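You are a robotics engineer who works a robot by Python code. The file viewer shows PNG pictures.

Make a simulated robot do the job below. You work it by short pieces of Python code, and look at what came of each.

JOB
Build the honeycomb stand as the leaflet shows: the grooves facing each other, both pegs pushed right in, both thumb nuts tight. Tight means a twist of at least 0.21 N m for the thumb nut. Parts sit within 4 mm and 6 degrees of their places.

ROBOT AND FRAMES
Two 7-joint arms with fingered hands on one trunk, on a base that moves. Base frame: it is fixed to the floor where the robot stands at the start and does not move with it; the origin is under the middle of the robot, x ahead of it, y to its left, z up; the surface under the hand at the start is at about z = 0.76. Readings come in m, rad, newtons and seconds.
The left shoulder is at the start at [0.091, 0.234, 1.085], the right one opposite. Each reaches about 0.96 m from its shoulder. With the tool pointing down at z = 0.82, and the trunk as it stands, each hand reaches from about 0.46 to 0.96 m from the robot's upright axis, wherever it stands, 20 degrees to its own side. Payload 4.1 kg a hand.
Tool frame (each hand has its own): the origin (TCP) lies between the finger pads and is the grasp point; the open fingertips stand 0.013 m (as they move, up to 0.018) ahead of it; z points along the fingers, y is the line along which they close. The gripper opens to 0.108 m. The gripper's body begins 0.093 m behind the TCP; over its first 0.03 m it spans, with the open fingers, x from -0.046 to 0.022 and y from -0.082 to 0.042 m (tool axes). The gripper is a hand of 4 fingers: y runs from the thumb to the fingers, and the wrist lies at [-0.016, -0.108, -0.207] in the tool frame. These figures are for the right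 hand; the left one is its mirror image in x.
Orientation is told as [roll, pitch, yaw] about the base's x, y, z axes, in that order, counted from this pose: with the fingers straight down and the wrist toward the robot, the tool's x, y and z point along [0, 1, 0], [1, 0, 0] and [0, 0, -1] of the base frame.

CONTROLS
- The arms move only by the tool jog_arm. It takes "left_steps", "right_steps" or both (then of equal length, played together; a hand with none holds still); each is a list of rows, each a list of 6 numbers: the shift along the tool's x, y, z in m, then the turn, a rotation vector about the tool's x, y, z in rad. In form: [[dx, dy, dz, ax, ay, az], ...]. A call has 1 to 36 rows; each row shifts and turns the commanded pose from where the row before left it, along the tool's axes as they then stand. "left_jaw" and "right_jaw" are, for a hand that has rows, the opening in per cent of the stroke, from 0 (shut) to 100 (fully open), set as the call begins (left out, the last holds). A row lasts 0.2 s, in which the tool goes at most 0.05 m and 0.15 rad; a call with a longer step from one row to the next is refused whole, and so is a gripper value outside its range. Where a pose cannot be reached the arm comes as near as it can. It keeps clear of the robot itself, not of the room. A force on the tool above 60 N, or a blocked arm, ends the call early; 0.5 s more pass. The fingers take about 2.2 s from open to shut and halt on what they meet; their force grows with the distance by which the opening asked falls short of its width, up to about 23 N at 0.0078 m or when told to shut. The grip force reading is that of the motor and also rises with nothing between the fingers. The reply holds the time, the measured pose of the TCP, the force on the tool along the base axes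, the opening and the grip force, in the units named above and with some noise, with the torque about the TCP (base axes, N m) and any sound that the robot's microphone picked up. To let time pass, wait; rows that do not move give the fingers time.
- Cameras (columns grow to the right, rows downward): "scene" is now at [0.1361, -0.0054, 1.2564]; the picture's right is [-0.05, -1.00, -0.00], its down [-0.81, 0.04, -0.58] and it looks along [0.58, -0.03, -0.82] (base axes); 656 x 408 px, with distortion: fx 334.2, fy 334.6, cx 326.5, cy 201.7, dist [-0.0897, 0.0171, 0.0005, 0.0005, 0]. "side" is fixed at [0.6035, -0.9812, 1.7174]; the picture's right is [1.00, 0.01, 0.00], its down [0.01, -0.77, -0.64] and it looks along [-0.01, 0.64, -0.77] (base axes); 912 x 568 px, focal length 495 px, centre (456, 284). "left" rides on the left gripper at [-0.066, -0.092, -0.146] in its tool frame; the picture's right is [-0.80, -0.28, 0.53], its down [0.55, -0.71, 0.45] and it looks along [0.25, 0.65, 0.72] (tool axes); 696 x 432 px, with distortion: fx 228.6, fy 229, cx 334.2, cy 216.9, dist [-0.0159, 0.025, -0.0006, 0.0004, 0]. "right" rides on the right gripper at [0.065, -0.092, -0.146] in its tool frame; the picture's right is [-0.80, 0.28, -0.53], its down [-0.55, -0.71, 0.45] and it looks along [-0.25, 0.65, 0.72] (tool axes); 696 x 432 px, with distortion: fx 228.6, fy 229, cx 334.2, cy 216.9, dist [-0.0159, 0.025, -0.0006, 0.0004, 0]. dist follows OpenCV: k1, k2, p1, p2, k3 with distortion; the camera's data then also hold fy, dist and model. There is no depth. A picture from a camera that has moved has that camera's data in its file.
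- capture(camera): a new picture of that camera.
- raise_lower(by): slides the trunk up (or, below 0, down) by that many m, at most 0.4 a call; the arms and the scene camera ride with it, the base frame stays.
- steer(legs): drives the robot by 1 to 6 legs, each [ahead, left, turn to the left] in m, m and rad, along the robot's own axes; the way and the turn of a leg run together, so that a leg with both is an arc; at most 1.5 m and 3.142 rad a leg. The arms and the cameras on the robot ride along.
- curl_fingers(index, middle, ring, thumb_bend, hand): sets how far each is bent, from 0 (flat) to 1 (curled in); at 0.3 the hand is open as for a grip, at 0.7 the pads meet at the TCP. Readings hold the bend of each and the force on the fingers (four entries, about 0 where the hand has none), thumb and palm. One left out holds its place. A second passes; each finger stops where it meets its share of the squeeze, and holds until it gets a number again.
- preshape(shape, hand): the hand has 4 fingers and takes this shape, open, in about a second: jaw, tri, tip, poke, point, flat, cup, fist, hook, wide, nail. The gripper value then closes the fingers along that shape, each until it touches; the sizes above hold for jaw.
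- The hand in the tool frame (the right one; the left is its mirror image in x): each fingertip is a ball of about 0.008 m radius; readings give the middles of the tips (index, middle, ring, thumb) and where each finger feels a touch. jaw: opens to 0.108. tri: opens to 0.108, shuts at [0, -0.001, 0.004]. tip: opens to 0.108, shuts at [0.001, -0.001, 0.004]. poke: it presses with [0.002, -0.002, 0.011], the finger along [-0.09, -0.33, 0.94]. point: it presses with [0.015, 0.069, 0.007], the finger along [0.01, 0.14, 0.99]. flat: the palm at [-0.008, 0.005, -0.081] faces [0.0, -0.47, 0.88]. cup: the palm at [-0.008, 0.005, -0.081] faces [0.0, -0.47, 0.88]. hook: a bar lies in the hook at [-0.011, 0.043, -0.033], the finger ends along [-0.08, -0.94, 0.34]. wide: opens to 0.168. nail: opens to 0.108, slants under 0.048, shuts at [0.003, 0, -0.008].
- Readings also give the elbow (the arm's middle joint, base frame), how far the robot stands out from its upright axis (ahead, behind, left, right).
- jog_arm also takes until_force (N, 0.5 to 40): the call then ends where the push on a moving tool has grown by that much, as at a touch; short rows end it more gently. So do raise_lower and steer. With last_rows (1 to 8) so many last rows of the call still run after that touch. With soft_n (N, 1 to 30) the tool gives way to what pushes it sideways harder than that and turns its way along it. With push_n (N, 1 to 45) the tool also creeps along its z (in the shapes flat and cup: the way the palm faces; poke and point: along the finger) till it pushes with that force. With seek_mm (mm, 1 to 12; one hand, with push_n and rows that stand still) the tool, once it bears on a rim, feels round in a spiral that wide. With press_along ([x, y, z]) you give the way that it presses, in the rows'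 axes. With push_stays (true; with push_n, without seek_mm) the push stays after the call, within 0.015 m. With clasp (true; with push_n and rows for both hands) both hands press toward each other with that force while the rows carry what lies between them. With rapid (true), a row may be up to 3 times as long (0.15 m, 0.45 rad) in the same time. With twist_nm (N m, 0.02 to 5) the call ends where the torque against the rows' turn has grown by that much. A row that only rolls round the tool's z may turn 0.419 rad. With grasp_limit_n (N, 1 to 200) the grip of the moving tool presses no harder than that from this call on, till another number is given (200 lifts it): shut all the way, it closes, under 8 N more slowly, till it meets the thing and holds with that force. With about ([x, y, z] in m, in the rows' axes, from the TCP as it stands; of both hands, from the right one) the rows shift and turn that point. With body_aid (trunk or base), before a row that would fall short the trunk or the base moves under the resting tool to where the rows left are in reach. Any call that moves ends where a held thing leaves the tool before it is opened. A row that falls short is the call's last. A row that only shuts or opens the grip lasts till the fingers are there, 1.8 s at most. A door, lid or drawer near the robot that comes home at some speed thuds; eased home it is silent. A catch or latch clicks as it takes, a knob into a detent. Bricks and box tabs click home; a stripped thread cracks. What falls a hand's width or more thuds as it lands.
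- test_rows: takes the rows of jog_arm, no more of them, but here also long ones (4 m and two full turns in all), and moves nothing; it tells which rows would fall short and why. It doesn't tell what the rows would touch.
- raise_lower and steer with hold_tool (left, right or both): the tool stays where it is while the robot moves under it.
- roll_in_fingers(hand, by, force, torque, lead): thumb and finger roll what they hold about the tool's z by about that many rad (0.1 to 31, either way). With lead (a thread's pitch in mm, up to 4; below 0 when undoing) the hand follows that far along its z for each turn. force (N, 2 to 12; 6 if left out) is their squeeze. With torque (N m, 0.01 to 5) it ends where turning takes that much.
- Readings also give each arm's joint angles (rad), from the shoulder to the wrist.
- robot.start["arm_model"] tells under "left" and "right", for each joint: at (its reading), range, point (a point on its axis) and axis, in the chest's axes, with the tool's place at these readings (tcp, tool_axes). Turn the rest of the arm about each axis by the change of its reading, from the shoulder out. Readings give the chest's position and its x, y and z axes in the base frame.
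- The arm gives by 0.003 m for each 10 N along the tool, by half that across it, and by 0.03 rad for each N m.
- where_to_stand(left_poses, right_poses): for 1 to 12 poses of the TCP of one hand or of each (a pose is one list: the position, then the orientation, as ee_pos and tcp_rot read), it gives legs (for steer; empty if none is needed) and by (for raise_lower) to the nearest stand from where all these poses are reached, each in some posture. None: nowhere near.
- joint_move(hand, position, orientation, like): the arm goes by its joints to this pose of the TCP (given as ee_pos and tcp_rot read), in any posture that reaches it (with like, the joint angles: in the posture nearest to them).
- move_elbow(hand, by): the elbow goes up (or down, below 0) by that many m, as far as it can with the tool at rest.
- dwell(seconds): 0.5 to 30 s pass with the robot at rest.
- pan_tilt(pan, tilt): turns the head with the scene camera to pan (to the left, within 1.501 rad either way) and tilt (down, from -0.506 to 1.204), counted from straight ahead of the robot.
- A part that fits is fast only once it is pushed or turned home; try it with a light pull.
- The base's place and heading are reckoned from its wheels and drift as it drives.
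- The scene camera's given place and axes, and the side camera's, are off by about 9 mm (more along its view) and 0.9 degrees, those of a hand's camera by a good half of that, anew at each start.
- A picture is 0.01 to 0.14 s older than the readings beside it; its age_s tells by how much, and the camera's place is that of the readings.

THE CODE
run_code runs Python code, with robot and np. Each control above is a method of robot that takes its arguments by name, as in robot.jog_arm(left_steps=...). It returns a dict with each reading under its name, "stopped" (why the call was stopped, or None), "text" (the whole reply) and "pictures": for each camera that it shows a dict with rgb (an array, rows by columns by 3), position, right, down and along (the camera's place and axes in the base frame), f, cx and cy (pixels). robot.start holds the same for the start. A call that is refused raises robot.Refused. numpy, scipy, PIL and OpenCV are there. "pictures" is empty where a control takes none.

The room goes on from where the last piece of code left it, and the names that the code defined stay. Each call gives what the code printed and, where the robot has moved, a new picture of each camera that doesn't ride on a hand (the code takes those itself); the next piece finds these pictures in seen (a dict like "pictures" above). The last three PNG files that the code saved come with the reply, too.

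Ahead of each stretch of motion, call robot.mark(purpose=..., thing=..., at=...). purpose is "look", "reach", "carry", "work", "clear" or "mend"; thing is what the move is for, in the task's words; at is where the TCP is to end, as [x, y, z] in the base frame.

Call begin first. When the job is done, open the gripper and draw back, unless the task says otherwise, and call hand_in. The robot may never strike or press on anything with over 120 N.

Request:
begin()

```text
The code runs in /workdir/runs/start0.
time: 0.0
left_ee_pos: [0.6735, 0.1418, 1.1143]
left_tcp_rot: [0.003, 0.001, 0.001]
left_force: [-1.3, 0.0, 0.2]
left_ft_torque: [0.04, -0.01, 0.03]
left_gripper_width: 0.1075
left_grasp_force: 0.1
left_shape: jaw
left_bend: [0.3, 0.3, 0.3, 0.3]
left_finger forces: [0.1, 0.0, 0.0, 0.0, 0.0, 0.0]
left_fingertips: [[-0.0096, 0.0606, 0.0036], [0.0103, 0.0627, 0.0038], [0.0278, 0.0618, -0.0006], [0.0067, -0.0608, 0.0018]]
left_joint angles: [1.368, 0.695, -0.531, 1.84, 0.983, -2.018, 1.028]
left_elbow: [0.4479, 0.3698, 1.0801]
right_ee_pos: [0.5639, -0.3713, 1.0076]
right_tcp_rot: [0.001, 0.001, 0.0]
right_force: [-0.9, 0.1, 0.3]
right_ft_torque: [0.0, -0.01, -0.01]
right_gripper_width: 0.1075
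right_grasp_force: 0.1
right_shape: jaw
right_bend: [0.3, 0.3, 0.3, 0.3]
right_finger forces: [0.1, 0.0, 0.0, 0.0, 0.0, 0.1]
right_fingertips: [[0.0088, 0.0602, 0.0034], [-0.01, 0.0616, 0.0037], [-0.0285, 0.0612, 0.0002], [-0.0069, -0.0601, 0.002]]
right_joint angles: [0.764, 1.489, -0.361, 2.278, 1.286, -1.463, 0.962]
right_elbow: [0.2102, -0.5998, 1.0923]
trunk travel left (down, up): [-0.575, 0.365]
robot x, y, heading: [-0.0024, -0.0022, 0.001]
stands out: [0.756, 0.289, 0.451, 0.674]
chest position: [0.0043, -0.0022, 1.0673]
chest axes: [[1.0, 0.0, -0.004], [0.0, 1.0, 0.0011], [0.004, -0.0011, 1.0]]
head pan, tilt: [-0.051, 0.949]
at 0 s; pictures: scene, side
```

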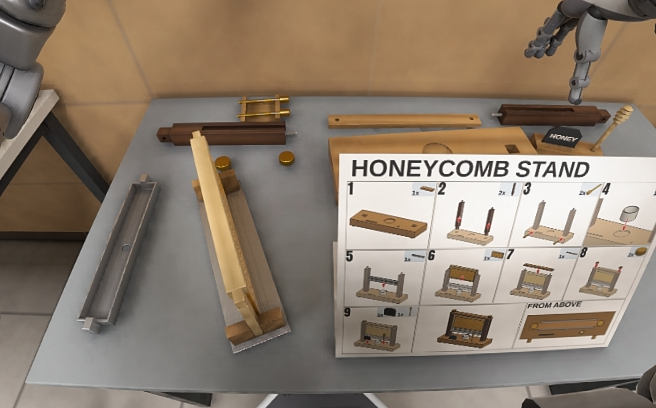

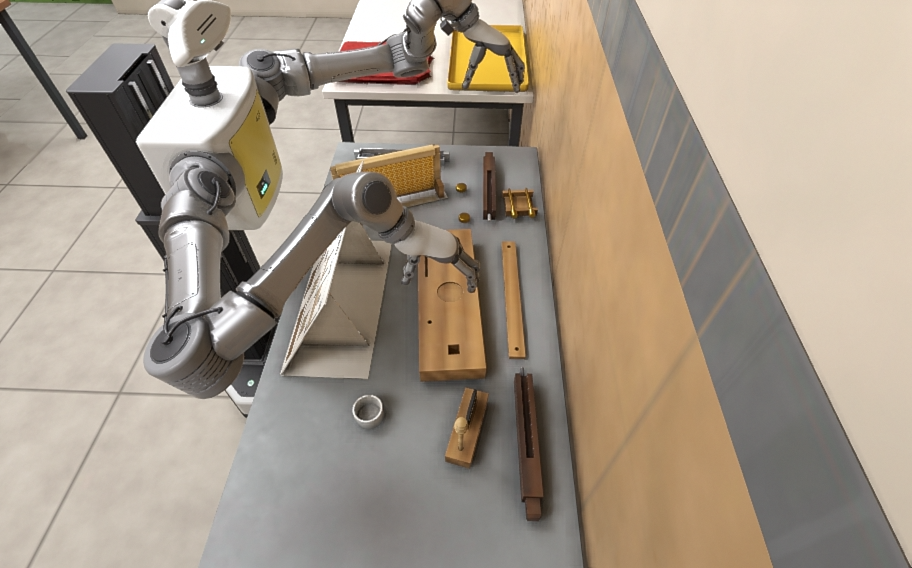

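```python
import os, json
from PIL import Image
print(os.getcwd(), os.listdir('.'))
print(robot.start.keys())
print(robot.start['text'] if 'text' in robot.start else '')
print(robot.start['arm_model'])
for c in ['scene','side','left','right']:
    r = robot.capture(camera=c)
    p = r['pictures'][c]
    print(c, {k:(v if k!='rgb' else v.shape) for k,v in p.items()})
    Image.fromarray(p['rgb']).save(f'{c}0.png')
im = Image.open('scene0.png').crop((325,145,656,365)).resize((331*4,220*4), Image.LANCZOS); im.save('leaf.png')
```

```text
/workdir/runs/start0 ['now.json', '.link', '.new', '.mark', '.shown', 'printed.txt', 'pics']
dict_keys(['stopped', 'text', 'time', 'left_ee_pos', 'left_tcp_rot', 'left_force', 'left_ft_torque', 'left_gripper_width', 'left_grasp_force', 'left_shape', 'left_bend', 'left_finger forces', 'left_fingertips', 'left_joint angles', 'left_elbow', 'right_ee_pos', 'right_tcp_rot', 'right_force', 'right_ft_torque', 'right_gripper_width', 'right_grasp_force', 'right_shape', 'right_bend', 'right_finger forces', 'right_fingertips', 'right_joint angles', 'right_elbow', 'trunk travel left (down, up)', 'robot x, y, heading', 'stands out', 'chest position', 'chest axes', 'head pan, tilt', 'pictures', 'arm_model'])
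time: 0.0
left_ee_pos: [0.6735, 0.1418, 1.1143]
left_tcp_rot: [0.003, 0.001, 0.001]
left_force: [-1.3, 0.0, 0.2]
left_ft_torque: [0.04, -0.01, 0.03]
left_gripper_width: 0.1075
left_grasp_force: 0.1
left_shape: jaw
left_bend: [0.3, 0.3, 0.3, 0.3]
left_finger forces: [0.1, 0.0, 0.0, 0.0, 0.0, 0.0]
left_fingertips: [[-0.0096, 0.0606, 0.0036], [0.0103, 0.0627, 0.0038], [0.0278, 0.0618, -0.0006], [0.0067, -0.0608, 0.0018]]
left_joint angles: [1.368, 0.695, -0.531, 1.84, 0.983, -2.018, 1.028]
left_elbow: [0.4479, 0.3698, 1.0801]
right_ee_pos: [0.5639, -0.3713, 1.0076]
right_tcp_rot: [0.001, 0.001, 0.0]
right_force: [-0.9, 0.1, 0.3]
right_ft_torque: [0.0, -0.01, -0.01]
right_gripper_width: 0.1075
right_grasp_force: 0.1
right_shape: jaw
right_bend: [0.3, 0.3, 0.3, 0.3]
right_finger forces: [0.1, 0.0, 0.0, 0.0, 0.0, 0.1]
right_fingertips: [[0.0088, 0.0602, 0.0034], [-0.01, 0.0616, 0.0037], [-0.0285, 0.0612, 0.0002], [-0.0069, -0.0601, 0.002]]
right_joint angles: [0.764, 1.489, -0.361, 2.278, 1.286, -1.463, 0.962]
right_elbow: [0.2102, -0.5998, 1.0923]
trunk travel left (down, up): [-0.575, 0.365]
robot x, y, heading: [-0.0024, -0.0022, 0.001]
stands out: [0.756, 0.289, 0.451, 0.674]
chest position: [0.0043, -0.0022, 1.0673]
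chest axes: [[1.0, 0.0, -0.004], [0.0, 1.0, 0.0011], [0.004, -0.0011, 1.0]]
head pan, tilt: [-0.051, 0.949]
{'left': {'at': [1.36764, 0.69394, -0.53093, 1.83958, 0.98192, -2.01743, 1.02782], 'range': [[-1.15192, 2.96706], [-0.40143, 2.56563], [-2.56563, 2.56563], [0.03491, 2.51327], [-2.86234, 2.86234], [-2.00713, 2.00713], [-3.00197, 3.00197]], 'point': [[0.0657, 0.1668, 0.0004], [0.0869, 0.2353, 0.017], [0.1908, 0.2838, 0.0099], [0.4447, 0.3752, 0.0135], [0.4867, 0.3008, 0.0832], [0.5554, 0.1614, 0.2577], [0.5888, 0.1614, 0.214]], 'axis': [[0.0012, -0.9557, -0.2945], [0.198, -0.2884, 0.9368], [-0.9047, -0.4217, 0.0614], [0.2252, -0.5953, -0.7713], [-0.1086, 0.7714, -0.6271], [-0.68, -0.5178, -0.5191], [-0.607, 0.0005, 0.7947]], 'slides': [False, False, False, False, False, False, False], 'tcp': [0.665, 0.145, 0.0515], 'tool_axes': [[-0.0007, 1.0, -0.0012], [1.0, 0.0007, 0.0066], [0.0066, -0.0012, -1.0]]}, 'right': {'at': [0.76393, 1.48824, -0.36041, 2.27731, 1.28596, -1.46328, 0.96098], 'range': [[-1.15192, 2.96706], [-0.40143, 2.56563], [-2.56563, 2.56563], [0.03491, 2.51327], [-2.86234, 2.86234], [-2.00713, 2.00713], [-3.00197, 3.00197]], 'point': [[0.0657, -0.1645, 0.0008], [0.0807, -0.2363, 0.0067], [0.1104, -0.3472, 0.0088], [0.2079, -0.5983, 0.0251], [0.2872, -0.5303, 0.0603], [0.4459, -0.3845, 0.151], [0.4793, -0.3845, 0.1073]], 'axis': [[-0.0012, -0.955, 0.2966], [-0.7195, -0.2052, -0.6635], [0.2581, -0.9659, 0.0188], [-0.3496, -0.0753, 0.9339], [0.5174, 0.8155, 0.2594], [0.6513, -0.5719, 0.4986], [0.6073, -0.001, -0.7945]], 'slides': [False, False, False, False, False, False, False], 'tcp': [0.5555, -0.3686, -0.0552], 'tool_axes': [[-0.0001, 1.0, -0.0014], [1.0, 0.0001, 0.0069], [0.0069, -0.0014, -1.0]]}}
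scene {'position': array([ 0.1361, -0.0054,  1.2564]), 'right': array([-5.020e-02, -9.987e-01, -9.000e-04]), 'down': array([-0.8146,  0.0414, -0.5786]), 'along': array([ 0.5779, -0.0283, -0.8156]), 'f': 334.2, 'cx': 326.5, 'cy': 201.7, 'fy': 334.6, 'dist': array([-0.0897,  0.0171,  0.0005,  0.0005,  0.    ]), 'model': 'radial', 'age_s': 0.03, 'rgb': (408, 656, 3)}
side {'position': array([ 0.6035, -0.9812,  1.7174]), 'right': array([1.    , 0.0084, 0.    ]), 'down': array([ 0.0064, -0.7712, -0.6366]), 'along': array([-0.0053,  0.6365, -0.7712]), 'f': 494.9, 'cx': 456.0, 'cy': 284.0, 'age_s': 0.036, 'rgb': (568, 912, 3)}
left {'position': array([0.5825, 0.0767, 1.2598]), 'right': array([-0.2835, -0.7968, -0.5336]), 'down': array([-0.7058,  0.5501, -0.4464]), 'along': array([ 0.6492,  0.25  , -0.7184]), 'f': 228.6, 'cx': 334.2, 'cy': 216.9, 'fy': 229.0, 'dist': array([-0.0159,  0.025 , -0.0006,  0.0004,  0.    ]), 'model': 'radial', 'age_s': 0.027, 'rgb': (432, 696, 3)}
right {'position': array([ 0.4718, -0.3069,  1.1522]), 'right': array([ 0.2835, -0.7983,  0.5313]), 'down': array([-0.7047, -0.5492, -0.4492]), 'along': array([ 0.6505, -0.2471, -0.7182]), 'f': 228.6, 'cx': 334.2, 'cy': 216.9, 'fy': 229.0, 'dist': array([-0.0159,  0.025 , -0.0006,  0.0004,  0.    ]), 'model': 'radial', 'age_s': 0.045, 'rgb': (432, 696, 3)}
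at 0 s; pictures: left0.png, right0.png, leaf.png
```

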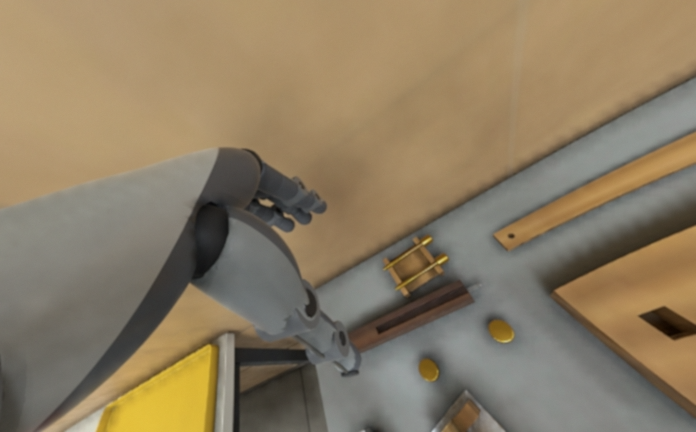

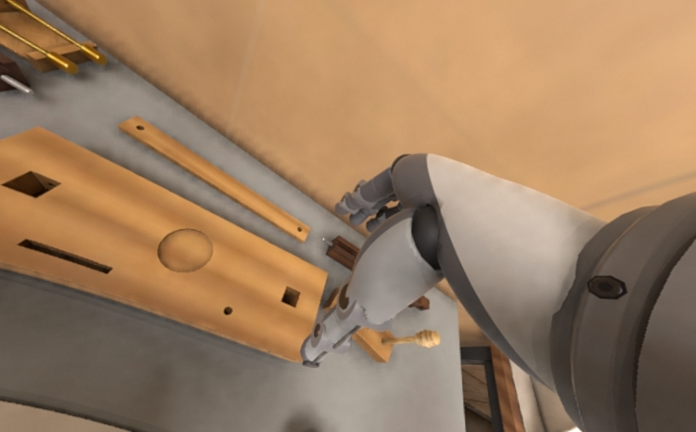

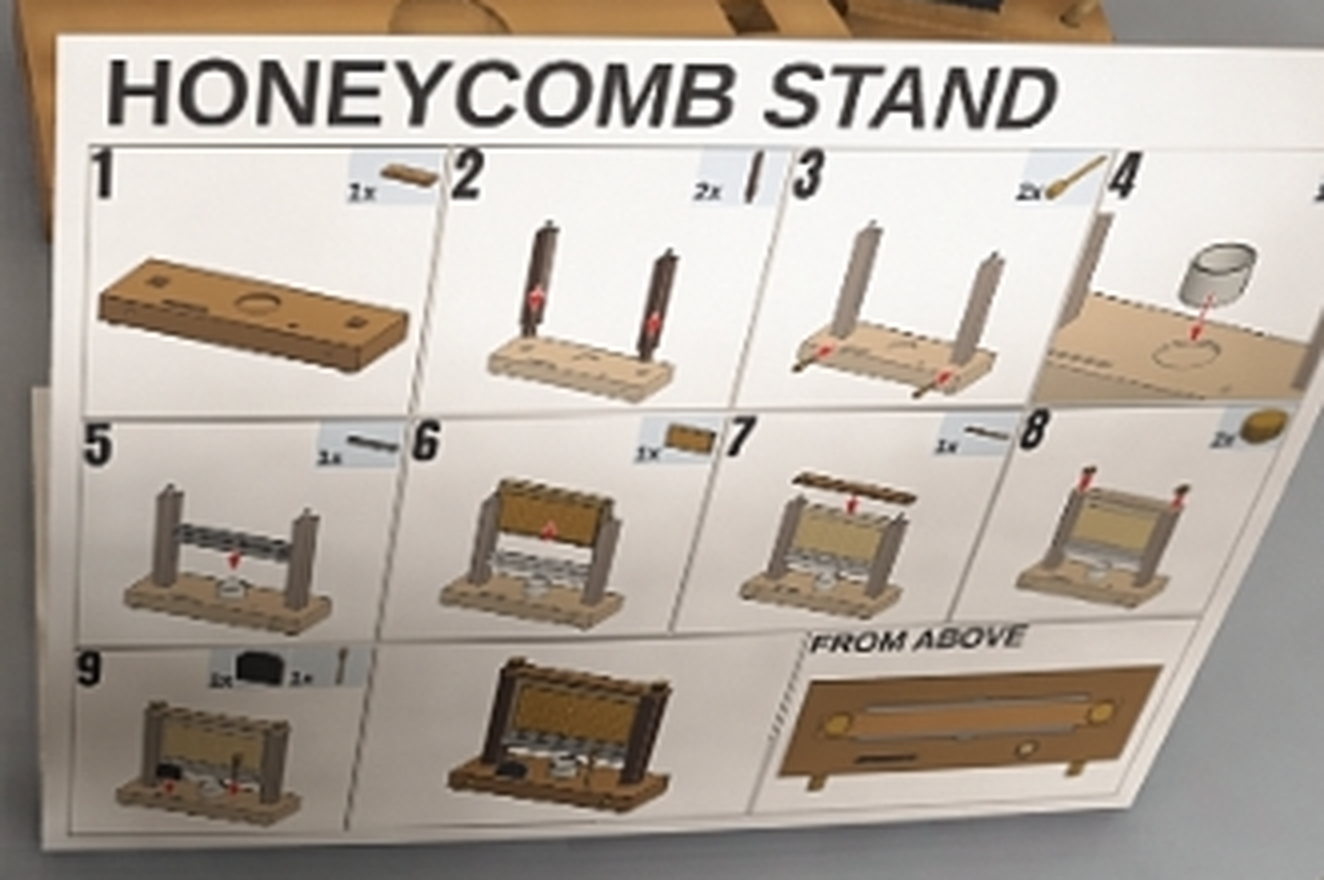

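```python
import cv2
def cap(c, n=1):
    ps=[robot.capture(camera=c)['pictures'][c] for _ in range(n)]
    p=dict(ps[-1])
    if n>1:
        p['rgb']=np.clip(np.mean([q['rgb'].astype(float) for q in ps],0)+0.5,0,255).astype(np.uint8)
        for k in ['position','right','down','along']:
            p[k]=np.mean([q[k] for q in ps],0)
    return p
def zoom(p, box, s, name, grid=True, pts=None):
    rgb = p['rgb'] if isinstance(p,dict) else p
    x0,y0,x1,y1=box
    im=cv2.resize(rgb[y0:y1,x0:x1],None,fx=s,fy=s,interpolation=cv2.INTER_CUBIC).copy()
    if grid:
        step = 10 if s>=7 else (20 if s>=3 else 50)
        for x in range((x0//step+1)*step,x1,step):
            X=int((x-x0+0.5)*s); cv2.line(im,(X,0),(X,8),(255,0,0),1); cv2.putText(im,str(x),(X-12,20),cv2.FONT_HERSHEY_SIMPLEX,0.4,(255,0,0),1)
        for y in range((y0//step+1)*step,y1,step):
            Y=int((y-y0+0.5)*s); cv2.line(im,(0,Y),(8,Y),(255,0,0),1); cv2.putText(im,str(y),(10,Y+4),cv2.FONT_HERSHEY_SIMPLEX,0.4,(255,0,0),1)
    if pts is not None:
        for (u,v) in pts:
            X=int(round((u-x0+0.5)*s-0.5));Y=int(round((v-y0+0.5)*s-0.5))
            cv2.drawMarker(im,(X,Y),(0,255,0),cv2.MARKER_CROSS,7,1)
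    Image.fromarray(im).save(name)
S0=cap('scene',6); D0=cap('side',6); L0=cap('left',6); R0=cap('right',6)
zoom(S0,(60,85,330,365),4,'a.png')
zoom(D0,(320,135,560,300),6,'b.png')
zoom(D0,(330,290,570,530),5,'c.png')
```

```text
at 0 s; pictures: a.png, b.png, c.png
```

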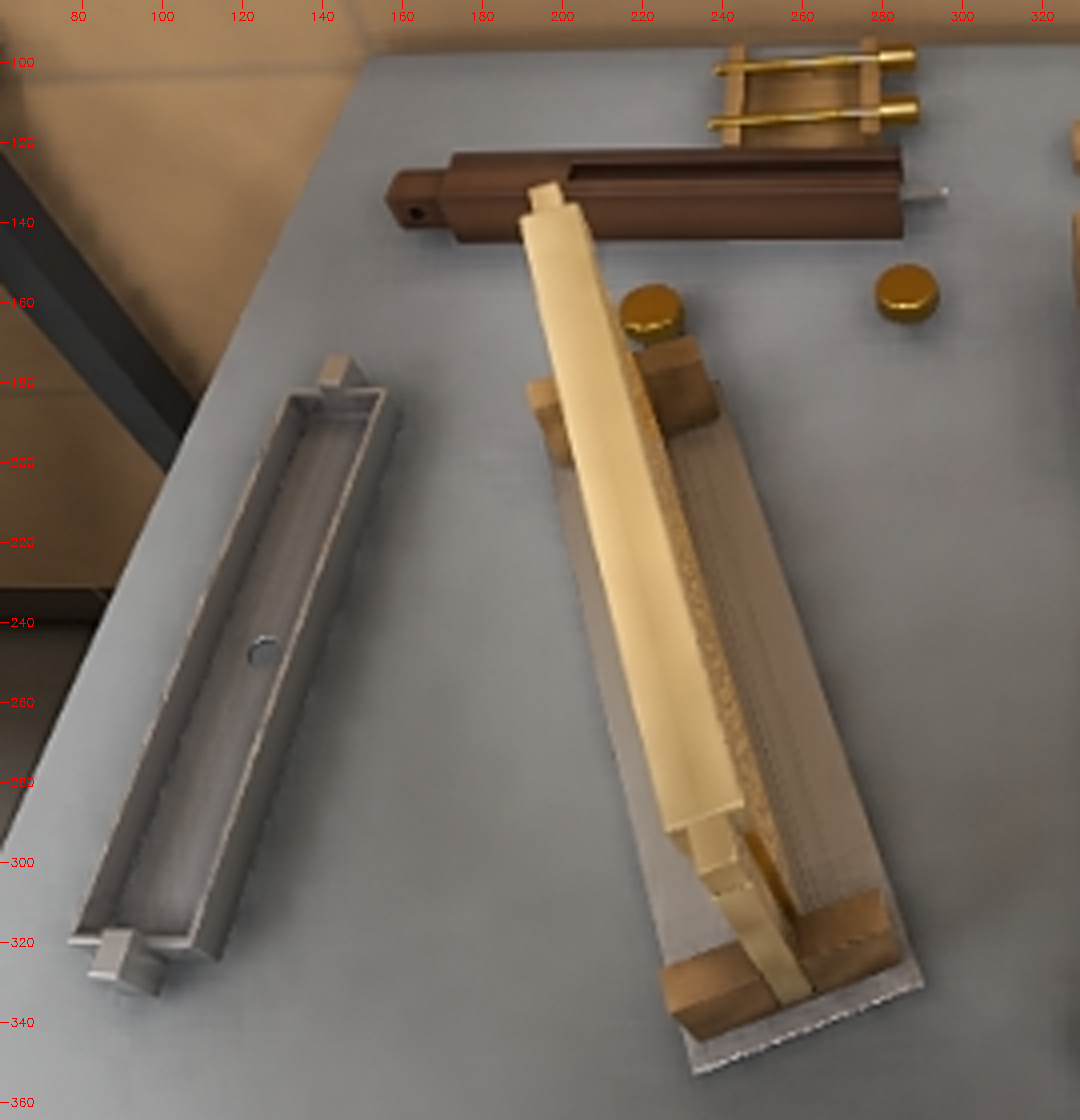

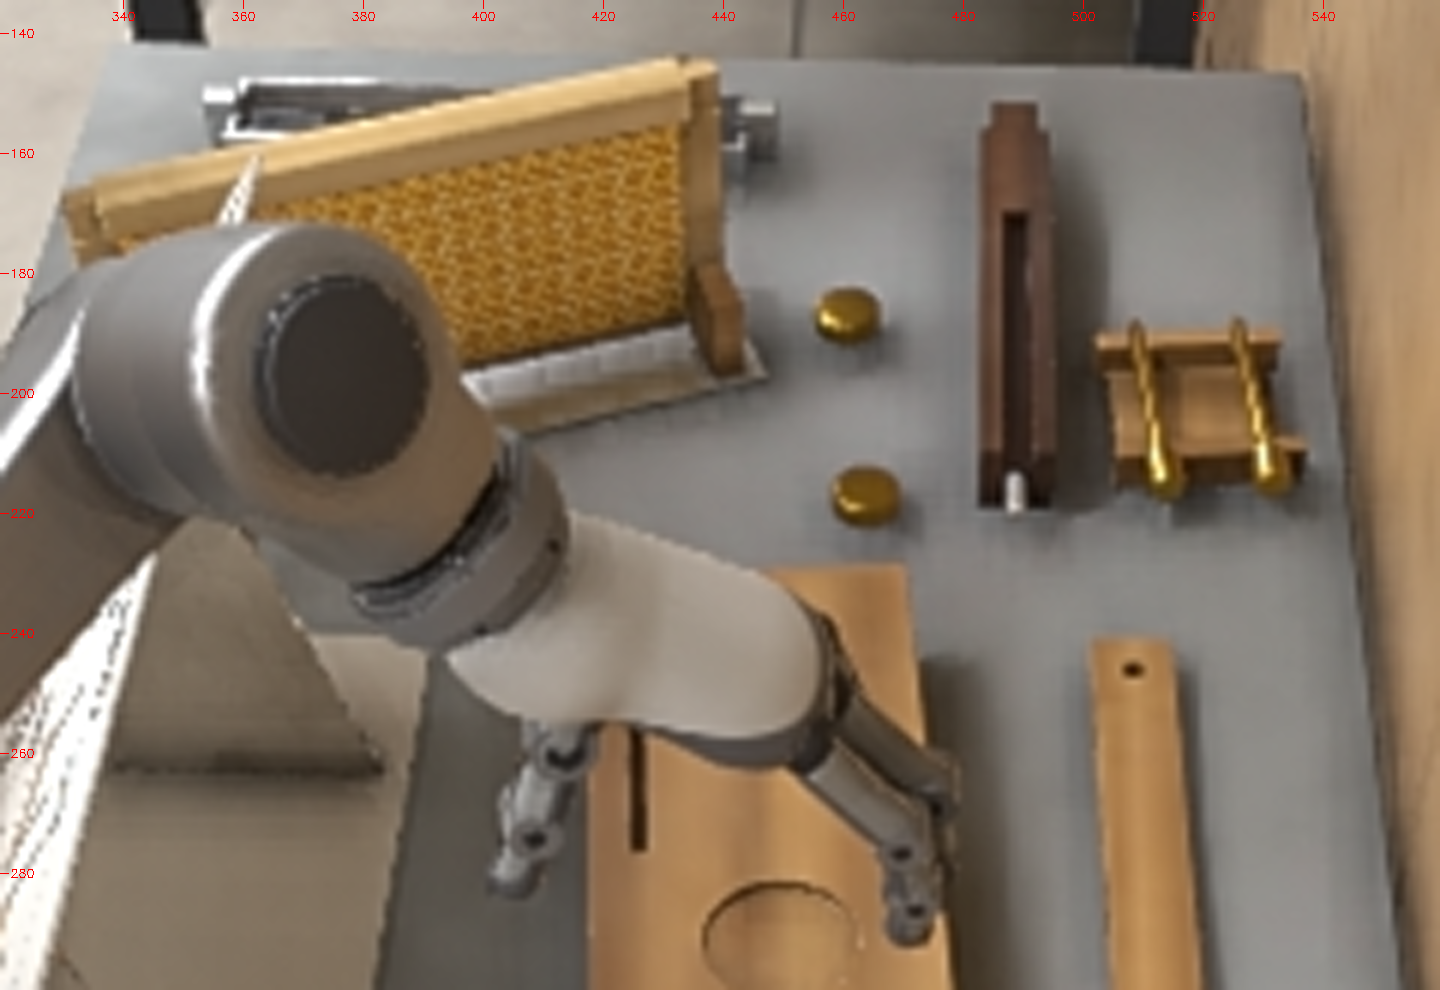

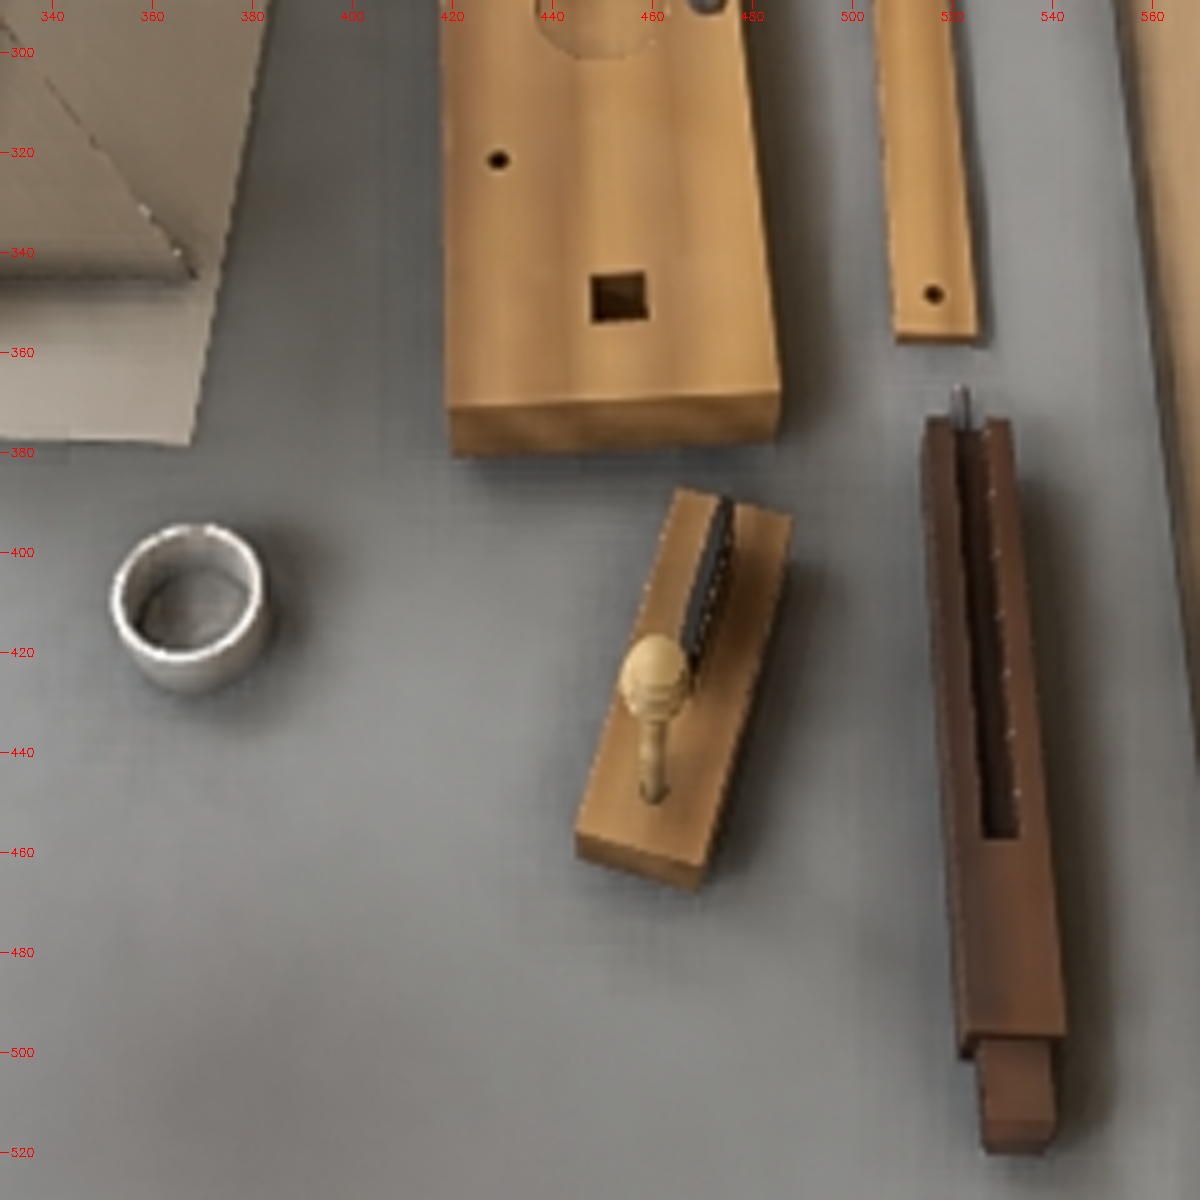

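```python
from scipy.spatial.transform import Rotation as Rot
from scipy.optimize import least_squares
np.set_printoptions(precision=4, suppress=True, linewidth=160)
A=np.array
RZERO=A([[0,1,0],[1,0,0],[0,0,-1.]]).T
def rpy2R(rpy): return Rot.from_euler('xyz',rpy).as_matrix()@RZERO
def R2rpy(R): return Rot.from_matrix(R@RZERO.T).as_euler('xyz')
def camK(p):
    K=A([[p['f'],0,p['cx']],[0,p.get('fy',p['f']),p['cy']],[0,0,1.]])
    d=A(p.get('dist',np.zeros(5)),float)
    return K,d
def camR(p):
    R=A([p['right'],p['down'],p['along']],float).T
    U,_,Vt=np.linalg.svd(R); return U@Vt
def proj(p,X):
    X=np.atleast_2d(A(X,float)); K,d=camK(p); R=camR(p)
    Xc=(X-p['position'])@R
    x=Xc[:,0]/Xc[:,2]; y=Xc[:,1]/Xc[:,2]; r2=x*x+y*y
    k=1+d[0]*r2+d[1]*r2**2+d[4]*r2**3
    xd=x*k+2*d[2]*x*y+d[3]*(r2+2*x*x); yd=y*k+d[2]*(r2+2*y*y)+2*d[3]*x*y
    return np.c_[K[0,0]*xd+K[0,2],K[1,1]*yd+K[1,2]]
def ray(p,uv):
    K,d=camK(p); R=camR(p)
    xd=(uv[0]-K[0,2])/K[0,0]; yd=(uv[1]-K[1,2])/K[1,1]; x,y=xd,yd
    for i in range(60):
        r2=x*x+y*y; k=1+d[0]*r2+d[1]*r2**2+d[4]*r2**3
        x=0.5*x+0.5*(xd-2*d[2]*x*y-d[3]*(r2+2*x*x))/k; y=0.5*y+0.5*(yd-d[2]*(r2+2*y*y)-2*d[3]*x*y)/k
    v=R@A([x,y,1.]); return v/np.linalg.norm(v)
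def onz(p,uv,z):
    v=ray(p,uv); o=A(p['position']); return o+v*(z-o[2])/v[2]
def onplane(p,uv,P,n):
    v=ray(p,uv); o=A(p['position']); return o+v*np.dot(A(P)-o,n)/np.dot(v,n)
def tri(*obs):
    M=np.zeros((3,3)); b=np.zeros(3)
    for p,uv in obs:
        v=ray(p,uv); Q=np.eye(3)-np.outer(v,v); M+=Q; b+=Q@A(p['position'])
    X=np.linalg.solve(M,b)
    return X,[np.round(proj(p,X)[0]-A(uv),1) for p,uv in obs]
zoom(R0,(0,0,240,200),6,'a.png')
zoom(R0,(190,200,450,380),5,'b.png')
zoom(L0,(340,210,696,432),4,'c.png')
```

```text
at 0 s; pictures: a.png, b.png, c.png
```

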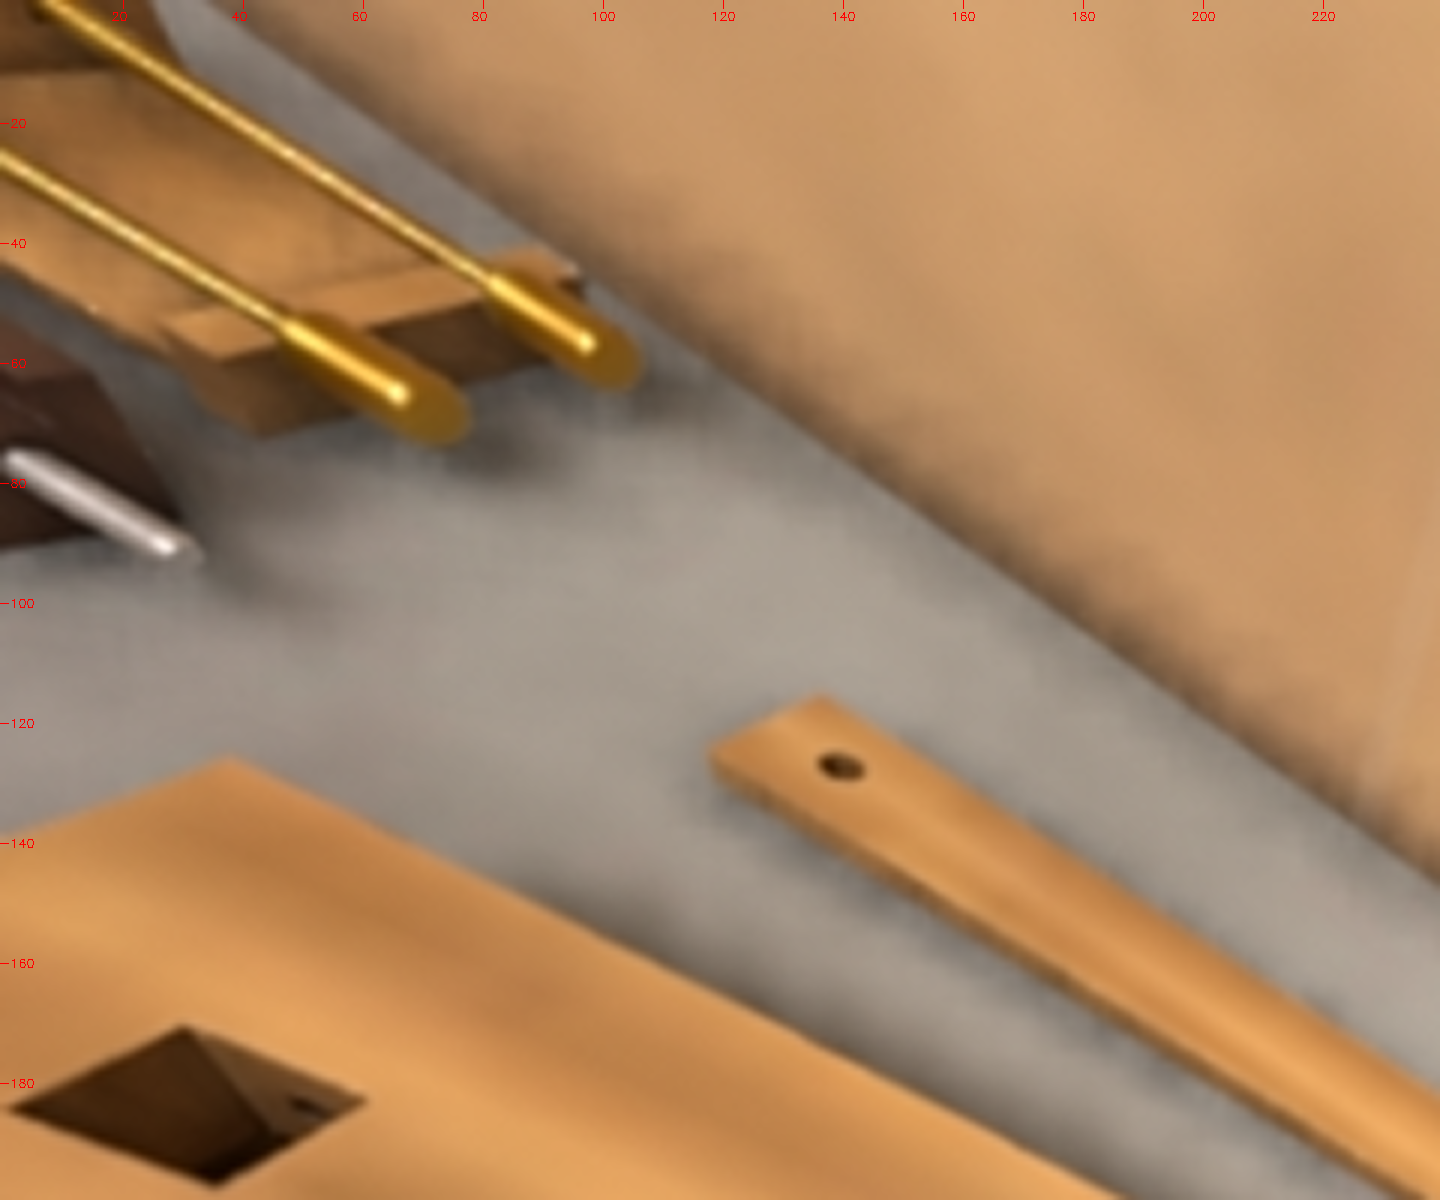

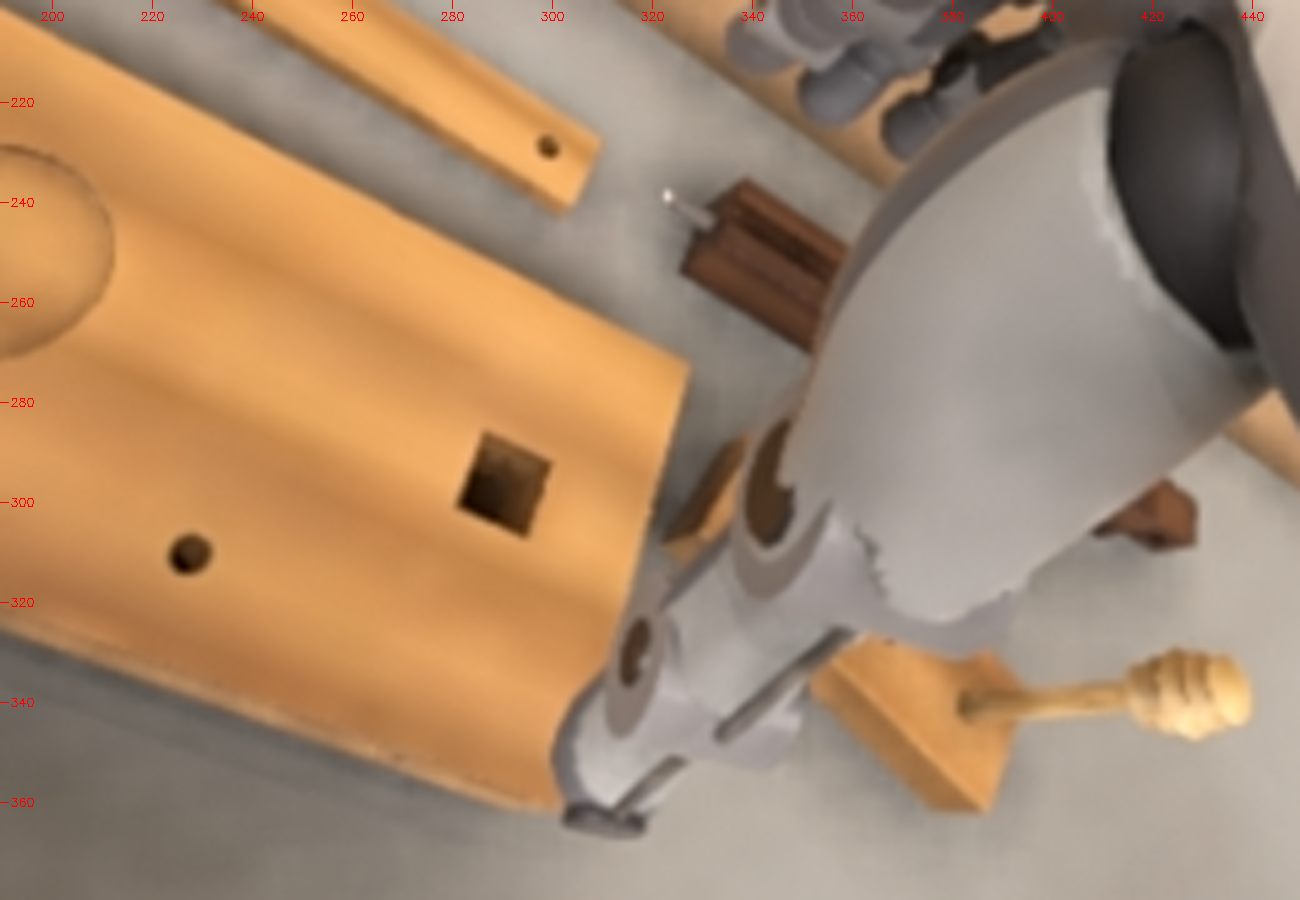

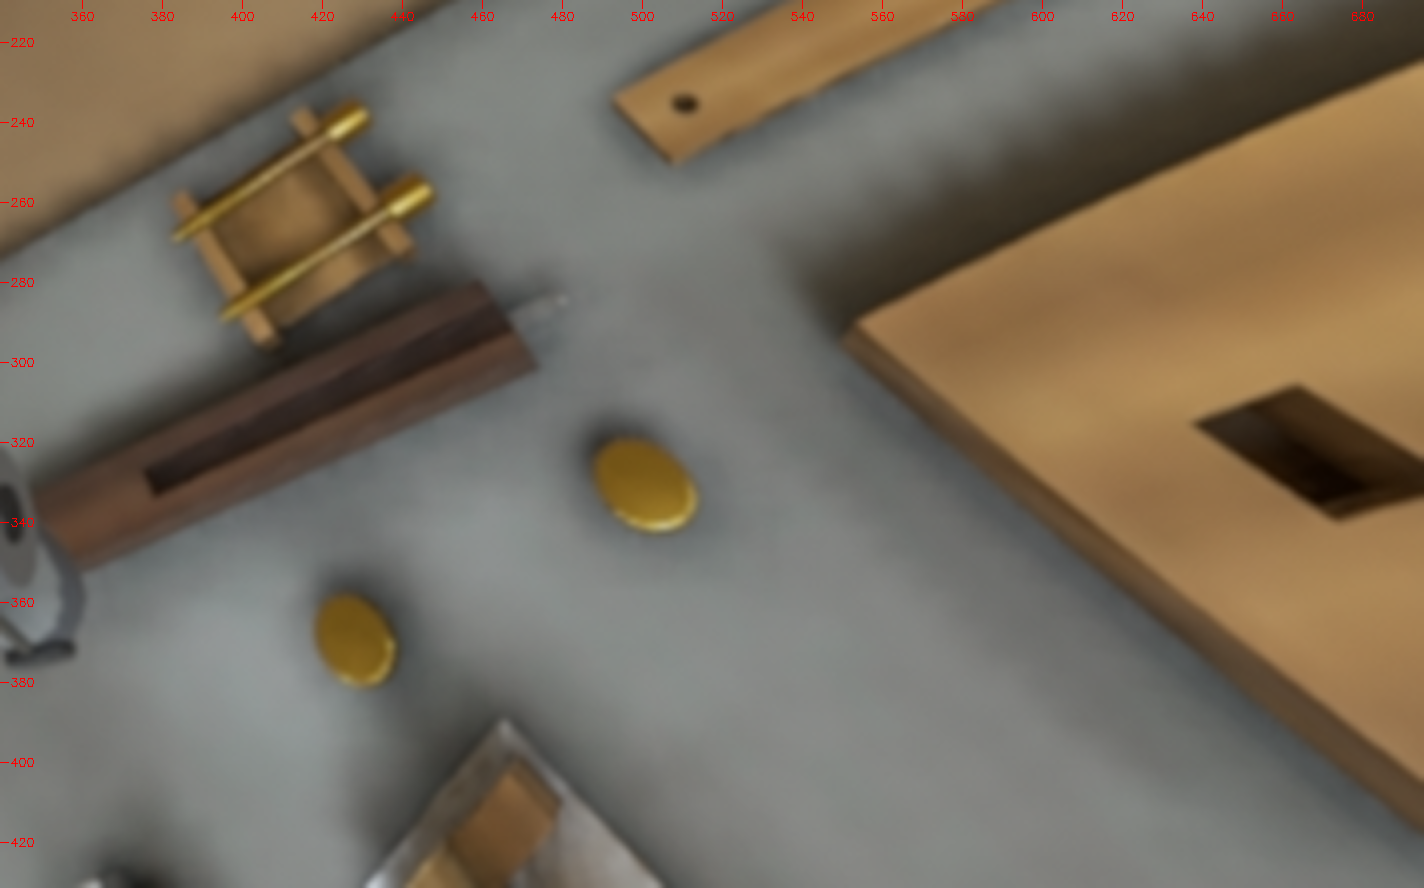

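```python
zoom(S0,(320,85,500,200),8,'a.png')
zoom(S0,(480,85,656,200),8,'b.png')
zoom(R0,(0,160,240,340),6,'c.png')
```

```text
at 0 s; pictures: a.png, b.png, c.png
```

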